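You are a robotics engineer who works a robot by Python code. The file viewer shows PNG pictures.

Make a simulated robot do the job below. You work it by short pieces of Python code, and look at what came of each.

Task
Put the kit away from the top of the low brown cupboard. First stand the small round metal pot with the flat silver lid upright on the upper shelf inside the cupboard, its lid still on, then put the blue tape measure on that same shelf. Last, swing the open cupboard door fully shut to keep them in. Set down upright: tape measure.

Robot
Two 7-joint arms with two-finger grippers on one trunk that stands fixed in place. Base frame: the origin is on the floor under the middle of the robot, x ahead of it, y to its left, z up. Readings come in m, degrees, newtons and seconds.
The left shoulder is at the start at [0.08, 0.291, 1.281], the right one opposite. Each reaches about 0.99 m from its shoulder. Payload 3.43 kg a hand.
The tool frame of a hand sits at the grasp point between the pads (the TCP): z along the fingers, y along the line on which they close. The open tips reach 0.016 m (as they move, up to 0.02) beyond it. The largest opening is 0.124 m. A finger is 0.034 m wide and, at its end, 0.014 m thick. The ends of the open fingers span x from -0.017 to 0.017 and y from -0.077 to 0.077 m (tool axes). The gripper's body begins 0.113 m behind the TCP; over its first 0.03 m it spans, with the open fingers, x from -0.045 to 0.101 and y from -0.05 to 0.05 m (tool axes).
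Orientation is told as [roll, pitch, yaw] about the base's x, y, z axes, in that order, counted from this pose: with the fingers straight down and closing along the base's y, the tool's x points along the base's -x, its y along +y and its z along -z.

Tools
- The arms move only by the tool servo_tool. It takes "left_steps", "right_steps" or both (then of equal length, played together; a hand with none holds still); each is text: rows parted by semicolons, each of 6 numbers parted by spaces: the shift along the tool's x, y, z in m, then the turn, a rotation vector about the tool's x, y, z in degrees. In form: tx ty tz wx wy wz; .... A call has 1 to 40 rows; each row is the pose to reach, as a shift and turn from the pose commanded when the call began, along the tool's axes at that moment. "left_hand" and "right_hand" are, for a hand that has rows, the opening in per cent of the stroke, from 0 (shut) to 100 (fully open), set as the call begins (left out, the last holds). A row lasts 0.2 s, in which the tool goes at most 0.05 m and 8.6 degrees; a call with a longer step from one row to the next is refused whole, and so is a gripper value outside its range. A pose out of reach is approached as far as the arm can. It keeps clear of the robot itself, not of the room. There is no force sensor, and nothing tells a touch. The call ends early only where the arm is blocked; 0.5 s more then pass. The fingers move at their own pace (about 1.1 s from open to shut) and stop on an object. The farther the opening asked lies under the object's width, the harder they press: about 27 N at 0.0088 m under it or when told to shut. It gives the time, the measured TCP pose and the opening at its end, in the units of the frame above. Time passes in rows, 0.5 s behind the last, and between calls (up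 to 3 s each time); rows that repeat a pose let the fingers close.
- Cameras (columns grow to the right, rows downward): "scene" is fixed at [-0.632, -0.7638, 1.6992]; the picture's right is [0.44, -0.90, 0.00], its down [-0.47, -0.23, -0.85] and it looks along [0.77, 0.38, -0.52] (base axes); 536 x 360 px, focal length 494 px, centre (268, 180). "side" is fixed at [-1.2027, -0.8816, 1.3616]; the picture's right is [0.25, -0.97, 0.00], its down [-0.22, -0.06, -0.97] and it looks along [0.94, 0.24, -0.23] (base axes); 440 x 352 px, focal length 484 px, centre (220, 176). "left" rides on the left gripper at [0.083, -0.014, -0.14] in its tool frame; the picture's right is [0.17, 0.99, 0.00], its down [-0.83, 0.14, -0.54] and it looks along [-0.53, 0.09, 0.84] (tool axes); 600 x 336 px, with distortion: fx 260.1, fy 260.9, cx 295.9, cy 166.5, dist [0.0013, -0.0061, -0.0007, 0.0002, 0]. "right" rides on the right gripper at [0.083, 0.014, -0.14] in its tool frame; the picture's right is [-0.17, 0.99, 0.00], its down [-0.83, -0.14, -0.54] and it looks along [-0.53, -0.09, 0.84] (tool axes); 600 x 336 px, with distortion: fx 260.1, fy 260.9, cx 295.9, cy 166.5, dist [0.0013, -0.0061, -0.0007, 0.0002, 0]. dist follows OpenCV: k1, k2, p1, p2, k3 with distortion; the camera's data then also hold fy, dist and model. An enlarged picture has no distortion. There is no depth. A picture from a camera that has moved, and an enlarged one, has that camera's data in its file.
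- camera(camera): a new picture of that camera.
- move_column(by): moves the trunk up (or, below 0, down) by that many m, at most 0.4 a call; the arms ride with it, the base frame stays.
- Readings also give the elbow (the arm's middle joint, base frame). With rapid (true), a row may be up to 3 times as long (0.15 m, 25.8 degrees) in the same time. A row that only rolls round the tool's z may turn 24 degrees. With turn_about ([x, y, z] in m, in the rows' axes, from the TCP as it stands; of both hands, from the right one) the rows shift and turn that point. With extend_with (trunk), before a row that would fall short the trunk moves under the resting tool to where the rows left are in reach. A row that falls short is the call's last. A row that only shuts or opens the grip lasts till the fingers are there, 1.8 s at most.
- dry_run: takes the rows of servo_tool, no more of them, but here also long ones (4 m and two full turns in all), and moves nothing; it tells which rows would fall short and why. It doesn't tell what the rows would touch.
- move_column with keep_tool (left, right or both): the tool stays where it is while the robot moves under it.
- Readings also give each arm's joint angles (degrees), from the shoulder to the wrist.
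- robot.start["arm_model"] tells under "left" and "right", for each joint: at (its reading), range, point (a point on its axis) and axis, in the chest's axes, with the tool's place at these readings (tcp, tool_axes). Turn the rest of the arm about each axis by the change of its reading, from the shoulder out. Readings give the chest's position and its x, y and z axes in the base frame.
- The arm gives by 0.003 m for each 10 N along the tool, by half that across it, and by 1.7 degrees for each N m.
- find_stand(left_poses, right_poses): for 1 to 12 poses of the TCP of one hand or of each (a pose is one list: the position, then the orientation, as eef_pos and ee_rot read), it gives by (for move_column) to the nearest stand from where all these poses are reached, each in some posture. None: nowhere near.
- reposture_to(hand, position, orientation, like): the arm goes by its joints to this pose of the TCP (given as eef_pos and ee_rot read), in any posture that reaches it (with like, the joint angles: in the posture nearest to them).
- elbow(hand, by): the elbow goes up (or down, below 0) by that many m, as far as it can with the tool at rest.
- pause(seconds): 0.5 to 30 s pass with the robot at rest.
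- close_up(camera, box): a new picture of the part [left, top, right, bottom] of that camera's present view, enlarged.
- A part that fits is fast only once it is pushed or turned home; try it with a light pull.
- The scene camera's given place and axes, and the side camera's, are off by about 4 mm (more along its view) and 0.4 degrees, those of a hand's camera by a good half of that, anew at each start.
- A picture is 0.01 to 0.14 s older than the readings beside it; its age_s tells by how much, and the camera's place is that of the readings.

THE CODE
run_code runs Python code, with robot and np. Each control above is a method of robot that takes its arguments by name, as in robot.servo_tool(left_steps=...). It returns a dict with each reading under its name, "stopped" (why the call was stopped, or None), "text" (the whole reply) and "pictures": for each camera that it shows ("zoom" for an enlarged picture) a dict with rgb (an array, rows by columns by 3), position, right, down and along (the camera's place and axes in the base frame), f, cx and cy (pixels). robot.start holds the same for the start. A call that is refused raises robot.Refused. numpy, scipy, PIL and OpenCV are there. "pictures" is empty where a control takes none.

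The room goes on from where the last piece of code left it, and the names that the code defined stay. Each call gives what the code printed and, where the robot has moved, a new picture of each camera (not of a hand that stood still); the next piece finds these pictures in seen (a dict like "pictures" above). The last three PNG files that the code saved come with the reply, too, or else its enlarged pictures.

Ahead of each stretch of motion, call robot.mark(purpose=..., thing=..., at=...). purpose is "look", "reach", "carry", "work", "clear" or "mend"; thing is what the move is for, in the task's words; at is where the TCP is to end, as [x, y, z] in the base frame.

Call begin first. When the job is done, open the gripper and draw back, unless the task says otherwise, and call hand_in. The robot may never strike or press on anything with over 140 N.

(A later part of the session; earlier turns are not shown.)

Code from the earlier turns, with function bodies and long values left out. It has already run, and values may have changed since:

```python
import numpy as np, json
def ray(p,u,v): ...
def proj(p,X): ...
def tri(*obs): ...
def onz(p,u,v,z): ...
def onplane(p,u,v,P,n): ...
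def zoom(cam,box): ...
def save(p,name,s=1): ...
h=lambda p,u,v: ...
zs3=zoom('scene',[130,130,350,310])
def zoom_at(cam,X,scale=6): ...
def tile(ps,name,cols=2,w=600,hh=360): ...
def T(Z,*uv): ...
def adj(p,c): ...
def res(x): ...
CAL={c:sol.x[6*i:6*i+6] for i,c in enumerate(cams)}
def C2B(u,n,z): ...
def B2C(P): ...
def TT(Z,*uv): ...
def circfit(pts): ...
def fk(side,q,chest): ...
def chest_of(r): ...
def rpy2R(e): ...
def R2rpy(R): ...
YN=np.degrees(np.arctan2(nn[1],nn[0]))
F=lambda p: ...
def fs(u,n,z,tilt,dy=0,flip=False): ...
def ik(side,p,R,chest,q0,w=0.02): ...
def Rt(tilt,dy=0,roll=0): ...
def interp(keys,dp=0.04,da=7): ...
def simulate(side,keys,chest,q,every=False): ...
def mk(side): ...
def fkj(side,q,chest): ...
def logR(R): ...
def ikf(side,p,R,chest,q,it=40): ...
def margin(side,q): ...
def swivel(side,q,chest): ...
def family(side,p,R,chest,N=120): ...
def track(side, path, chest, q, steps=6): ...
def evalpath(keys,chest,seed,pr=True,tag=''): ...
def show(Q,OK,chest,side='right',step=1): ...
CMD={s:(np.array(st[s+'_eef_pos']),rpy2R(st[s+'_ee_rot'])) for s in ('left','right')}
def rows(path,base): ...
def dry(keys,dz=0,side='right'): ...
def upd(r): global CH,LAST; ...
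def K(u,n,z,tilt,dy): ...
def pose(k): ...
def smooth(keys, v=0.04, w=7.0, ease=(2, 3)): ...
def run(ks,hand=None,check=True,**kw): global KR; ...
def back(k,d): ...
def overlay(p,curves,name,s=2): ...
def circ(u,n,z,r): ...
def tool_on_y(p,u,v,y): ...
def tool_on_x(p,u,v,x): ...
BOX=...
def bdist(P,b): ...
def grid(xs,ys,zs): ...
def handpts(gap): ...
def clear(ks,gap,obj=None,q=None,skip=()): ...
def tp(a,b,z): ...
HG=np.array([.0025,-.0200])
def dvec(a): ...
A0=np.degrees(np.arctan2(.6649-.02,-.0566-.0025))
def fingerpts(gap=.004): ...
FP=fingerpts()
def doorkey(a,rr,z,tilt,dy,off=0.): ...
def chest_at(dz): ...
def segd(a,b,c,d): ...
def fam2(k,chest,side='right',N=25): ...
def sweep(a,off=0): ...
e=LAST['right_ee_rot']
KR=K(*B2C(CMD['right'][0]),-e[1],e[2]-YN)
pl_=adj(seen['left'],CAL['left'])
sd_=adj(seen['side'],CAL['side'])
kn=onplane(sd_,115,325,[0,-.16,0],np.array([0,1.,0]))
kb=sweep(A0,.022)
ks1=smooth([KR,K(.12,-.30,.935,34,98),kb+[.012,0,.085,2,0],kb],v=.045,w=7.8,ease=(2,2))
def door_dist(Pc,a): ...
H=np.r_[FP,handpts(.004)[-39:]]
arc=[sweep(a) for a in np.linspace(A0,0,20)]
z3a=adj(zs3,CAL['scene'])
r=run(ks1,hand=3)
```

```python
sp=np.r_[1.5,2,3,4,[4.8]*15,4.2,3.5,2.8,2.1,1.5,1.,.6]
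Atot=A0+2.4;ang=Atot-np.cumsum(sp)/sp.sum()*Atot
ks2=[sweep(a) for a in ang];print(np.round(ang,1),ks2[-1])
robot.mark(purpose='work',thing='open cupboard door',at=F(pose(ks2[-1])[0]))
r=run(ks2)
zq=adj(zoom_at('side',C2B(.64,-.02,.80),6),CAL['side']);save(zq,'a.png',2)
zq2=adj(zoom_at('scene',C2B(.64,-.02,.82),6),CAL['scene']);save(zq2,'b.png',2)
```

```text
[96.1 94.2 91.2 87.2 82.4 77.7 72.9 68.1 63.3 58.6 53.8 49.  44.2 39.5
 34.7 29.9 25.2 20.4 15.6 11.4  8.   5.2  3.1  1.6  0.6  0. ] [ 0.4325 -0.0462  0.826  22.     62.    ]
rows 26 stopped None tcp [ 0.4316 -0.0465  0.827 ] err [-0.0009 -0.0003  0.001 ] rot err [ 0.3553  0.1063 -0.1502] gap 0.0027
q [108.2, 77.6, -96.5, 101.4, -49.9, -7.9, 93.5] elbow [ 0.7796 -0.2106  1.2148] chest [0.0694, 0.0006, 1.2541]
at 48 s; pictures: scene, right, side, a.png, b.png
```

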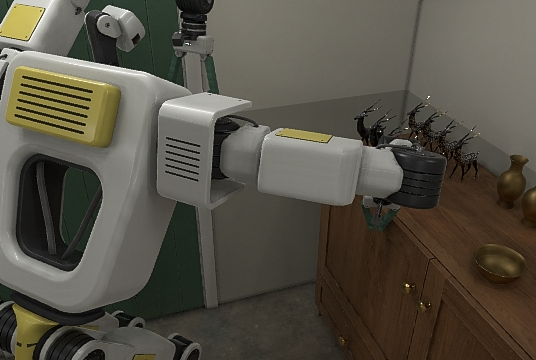

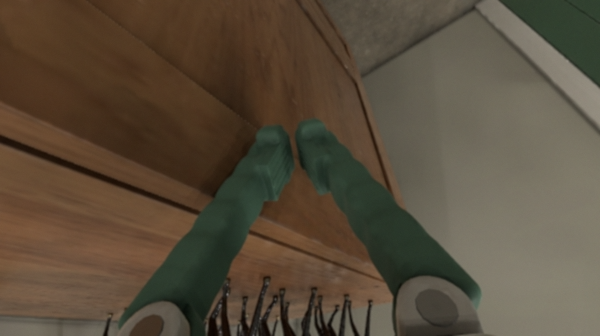

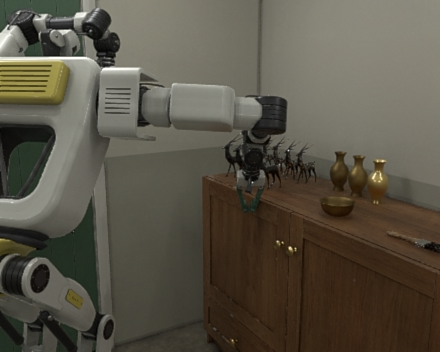

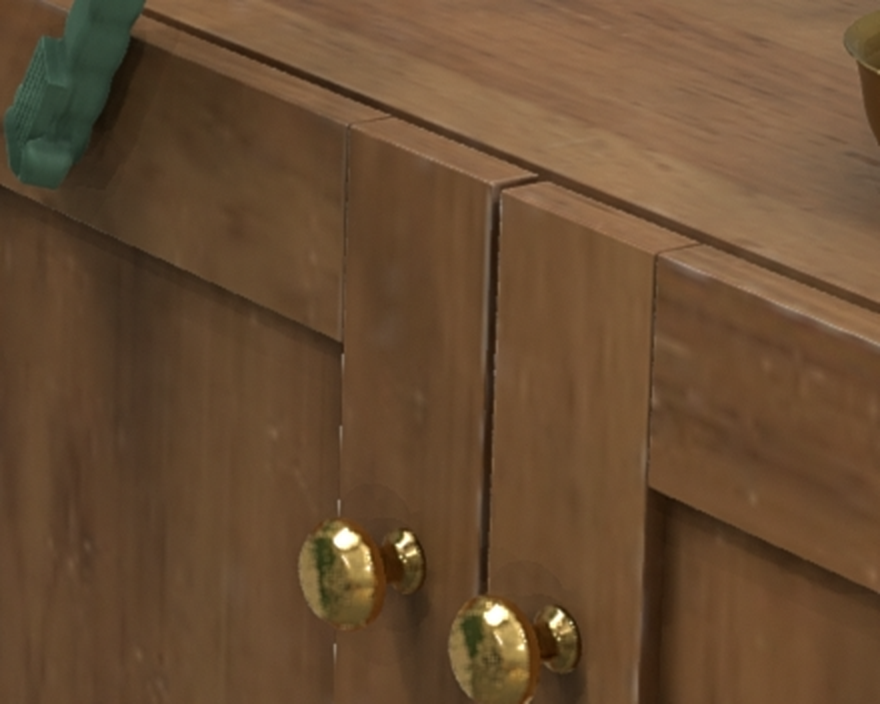

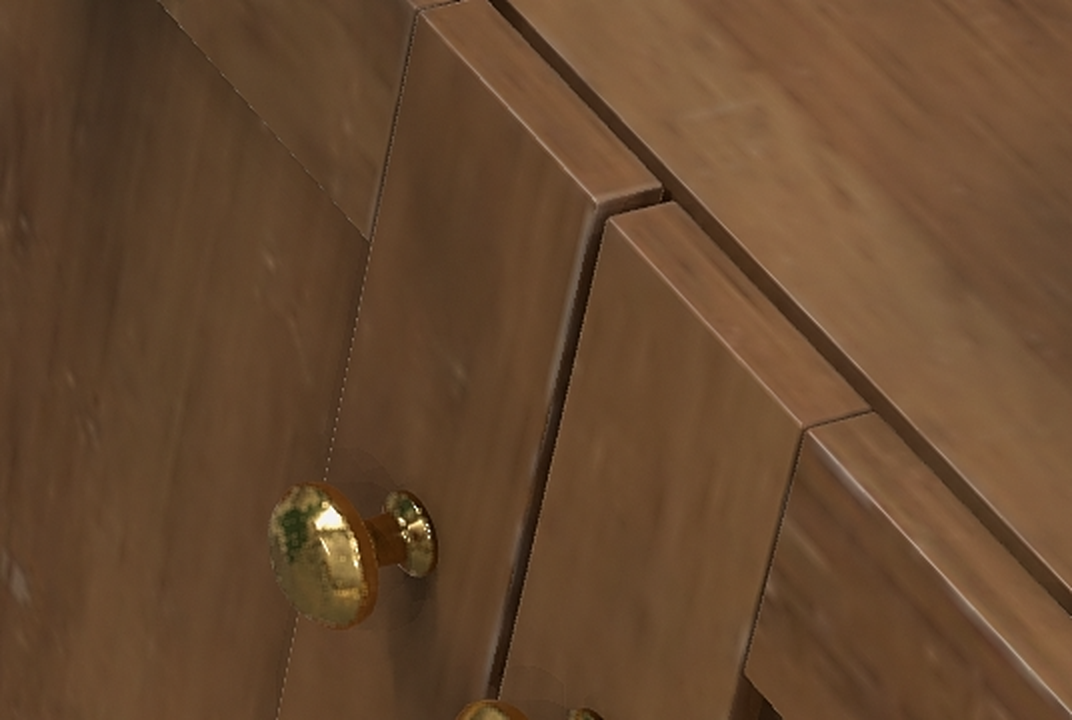

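```python
k1=K(.425,-.085,.845,22,64);k2=K(.39,-.19,.94,20,72)
print(dry([pose(k1),pose(k2)])['text'])
robot.mark(purpose='clear',thing='cupboard door',at=F(pose(k2)[0]))
r=run([KR+(k1-KR)*.4,k1])
r=run(smooth([KR,k2],v=.04,ease=(1,2)),hand=100)
zq2=adj(zoom_at('scene',C2B(.64,-.02,.82),6),CAL['scene']);save(zq2,'a.png',2)
zs5=adj(zoom('scene',[350,85,536,230]),CAL['scene']);save(zs5,'b.png',2)
zd5=adj(zoom('side',[205,115,395,230]),CAL['side']);save(zd5,'c.png',2)
```

```text
every row is in reach
rows 2 stopped None tcp [ 0.4247 -0.0853  0.8453] err [-0.0003 -0.0003  0.0003] rot err [-0.111  -0.249  -0.0752] gap 0.0027
q [108.8, 79.5, -94.8, 110.2, -52.9, -11.5, 97.3] elbow [ 0.7906 -0.2144  1.2201] chest [0.0693, 0.0006, 1.2541]
rows 6 stopped None tcp [ 0.3909 -0.1914  0.9391] err [ 0.0009 -0.0014 -0.0009] rot err [-0.1154 -0.395   0.0967] gap 0.1236
q [122.9, 77.1, -91.4, 130.2, -71.8, -8.5, 114.9] elbow [ 0.773  -0.2066  1.2453] chest [0.0697, -0.0015, 1.2522]
at 51 s; pictures: scene, right, side, a.png, b.png, c.png
```

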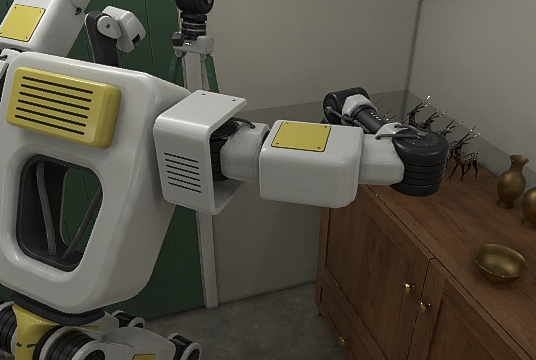

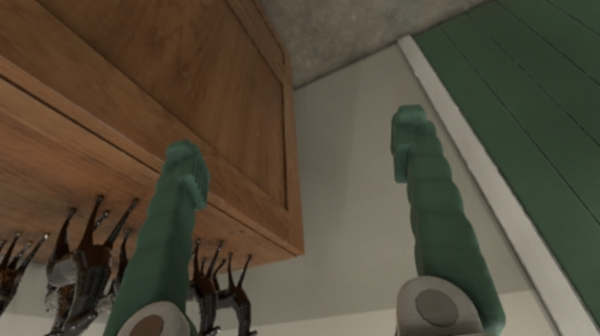

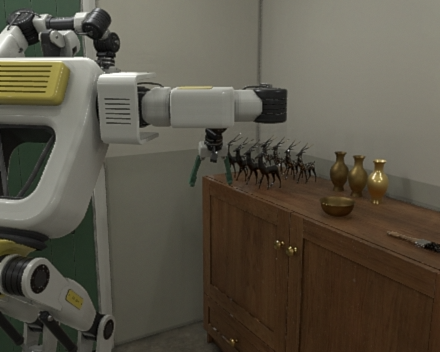

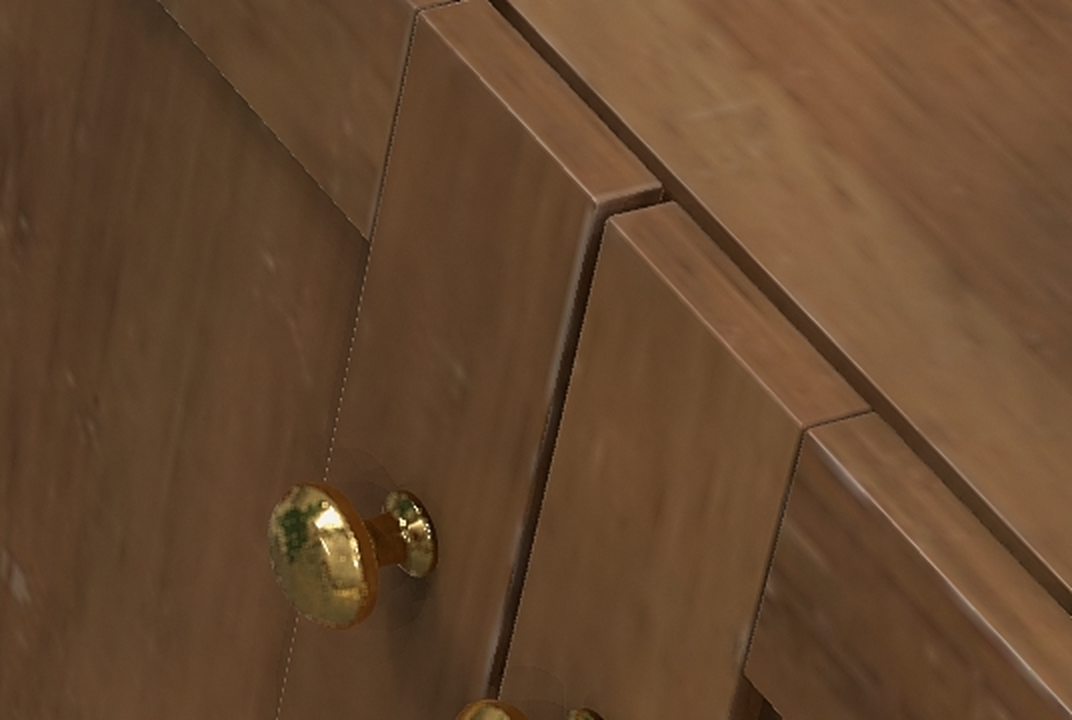

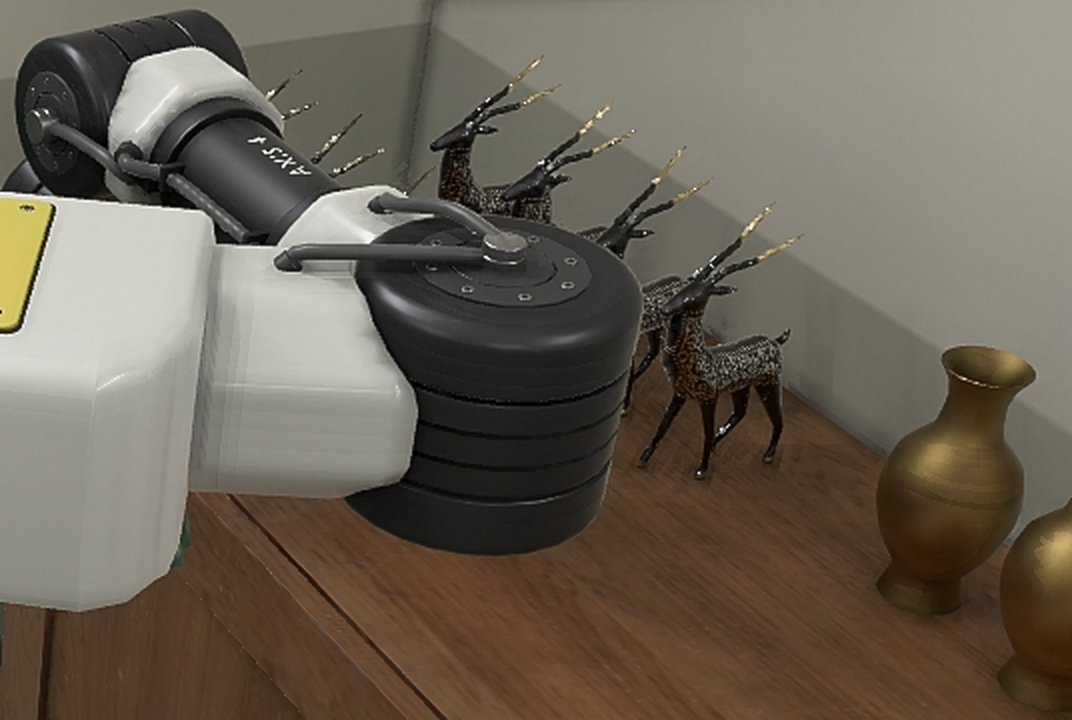

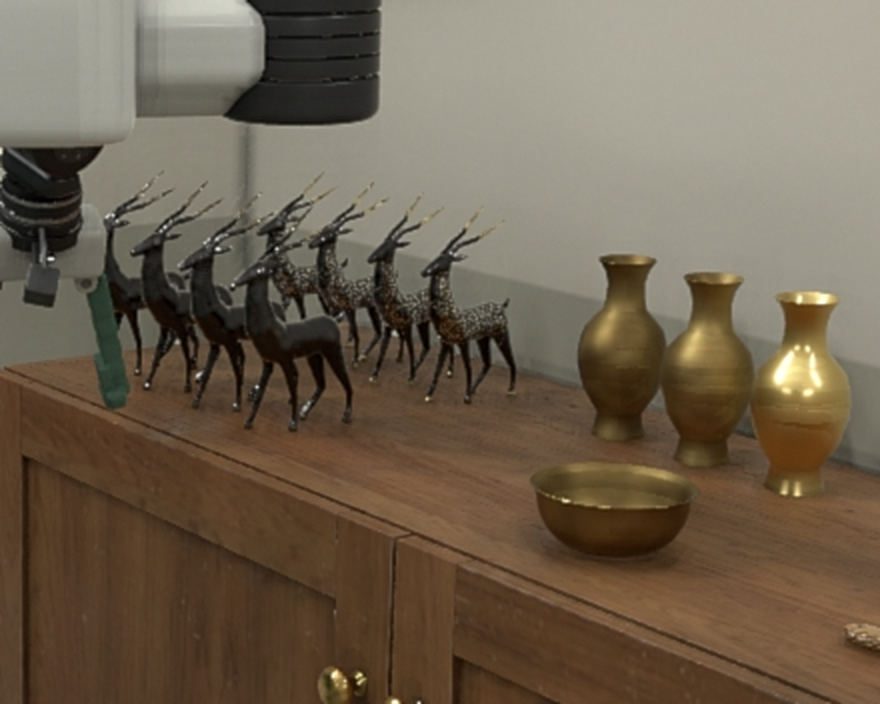

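Request:
hand_in()

```text
Handed in.
```

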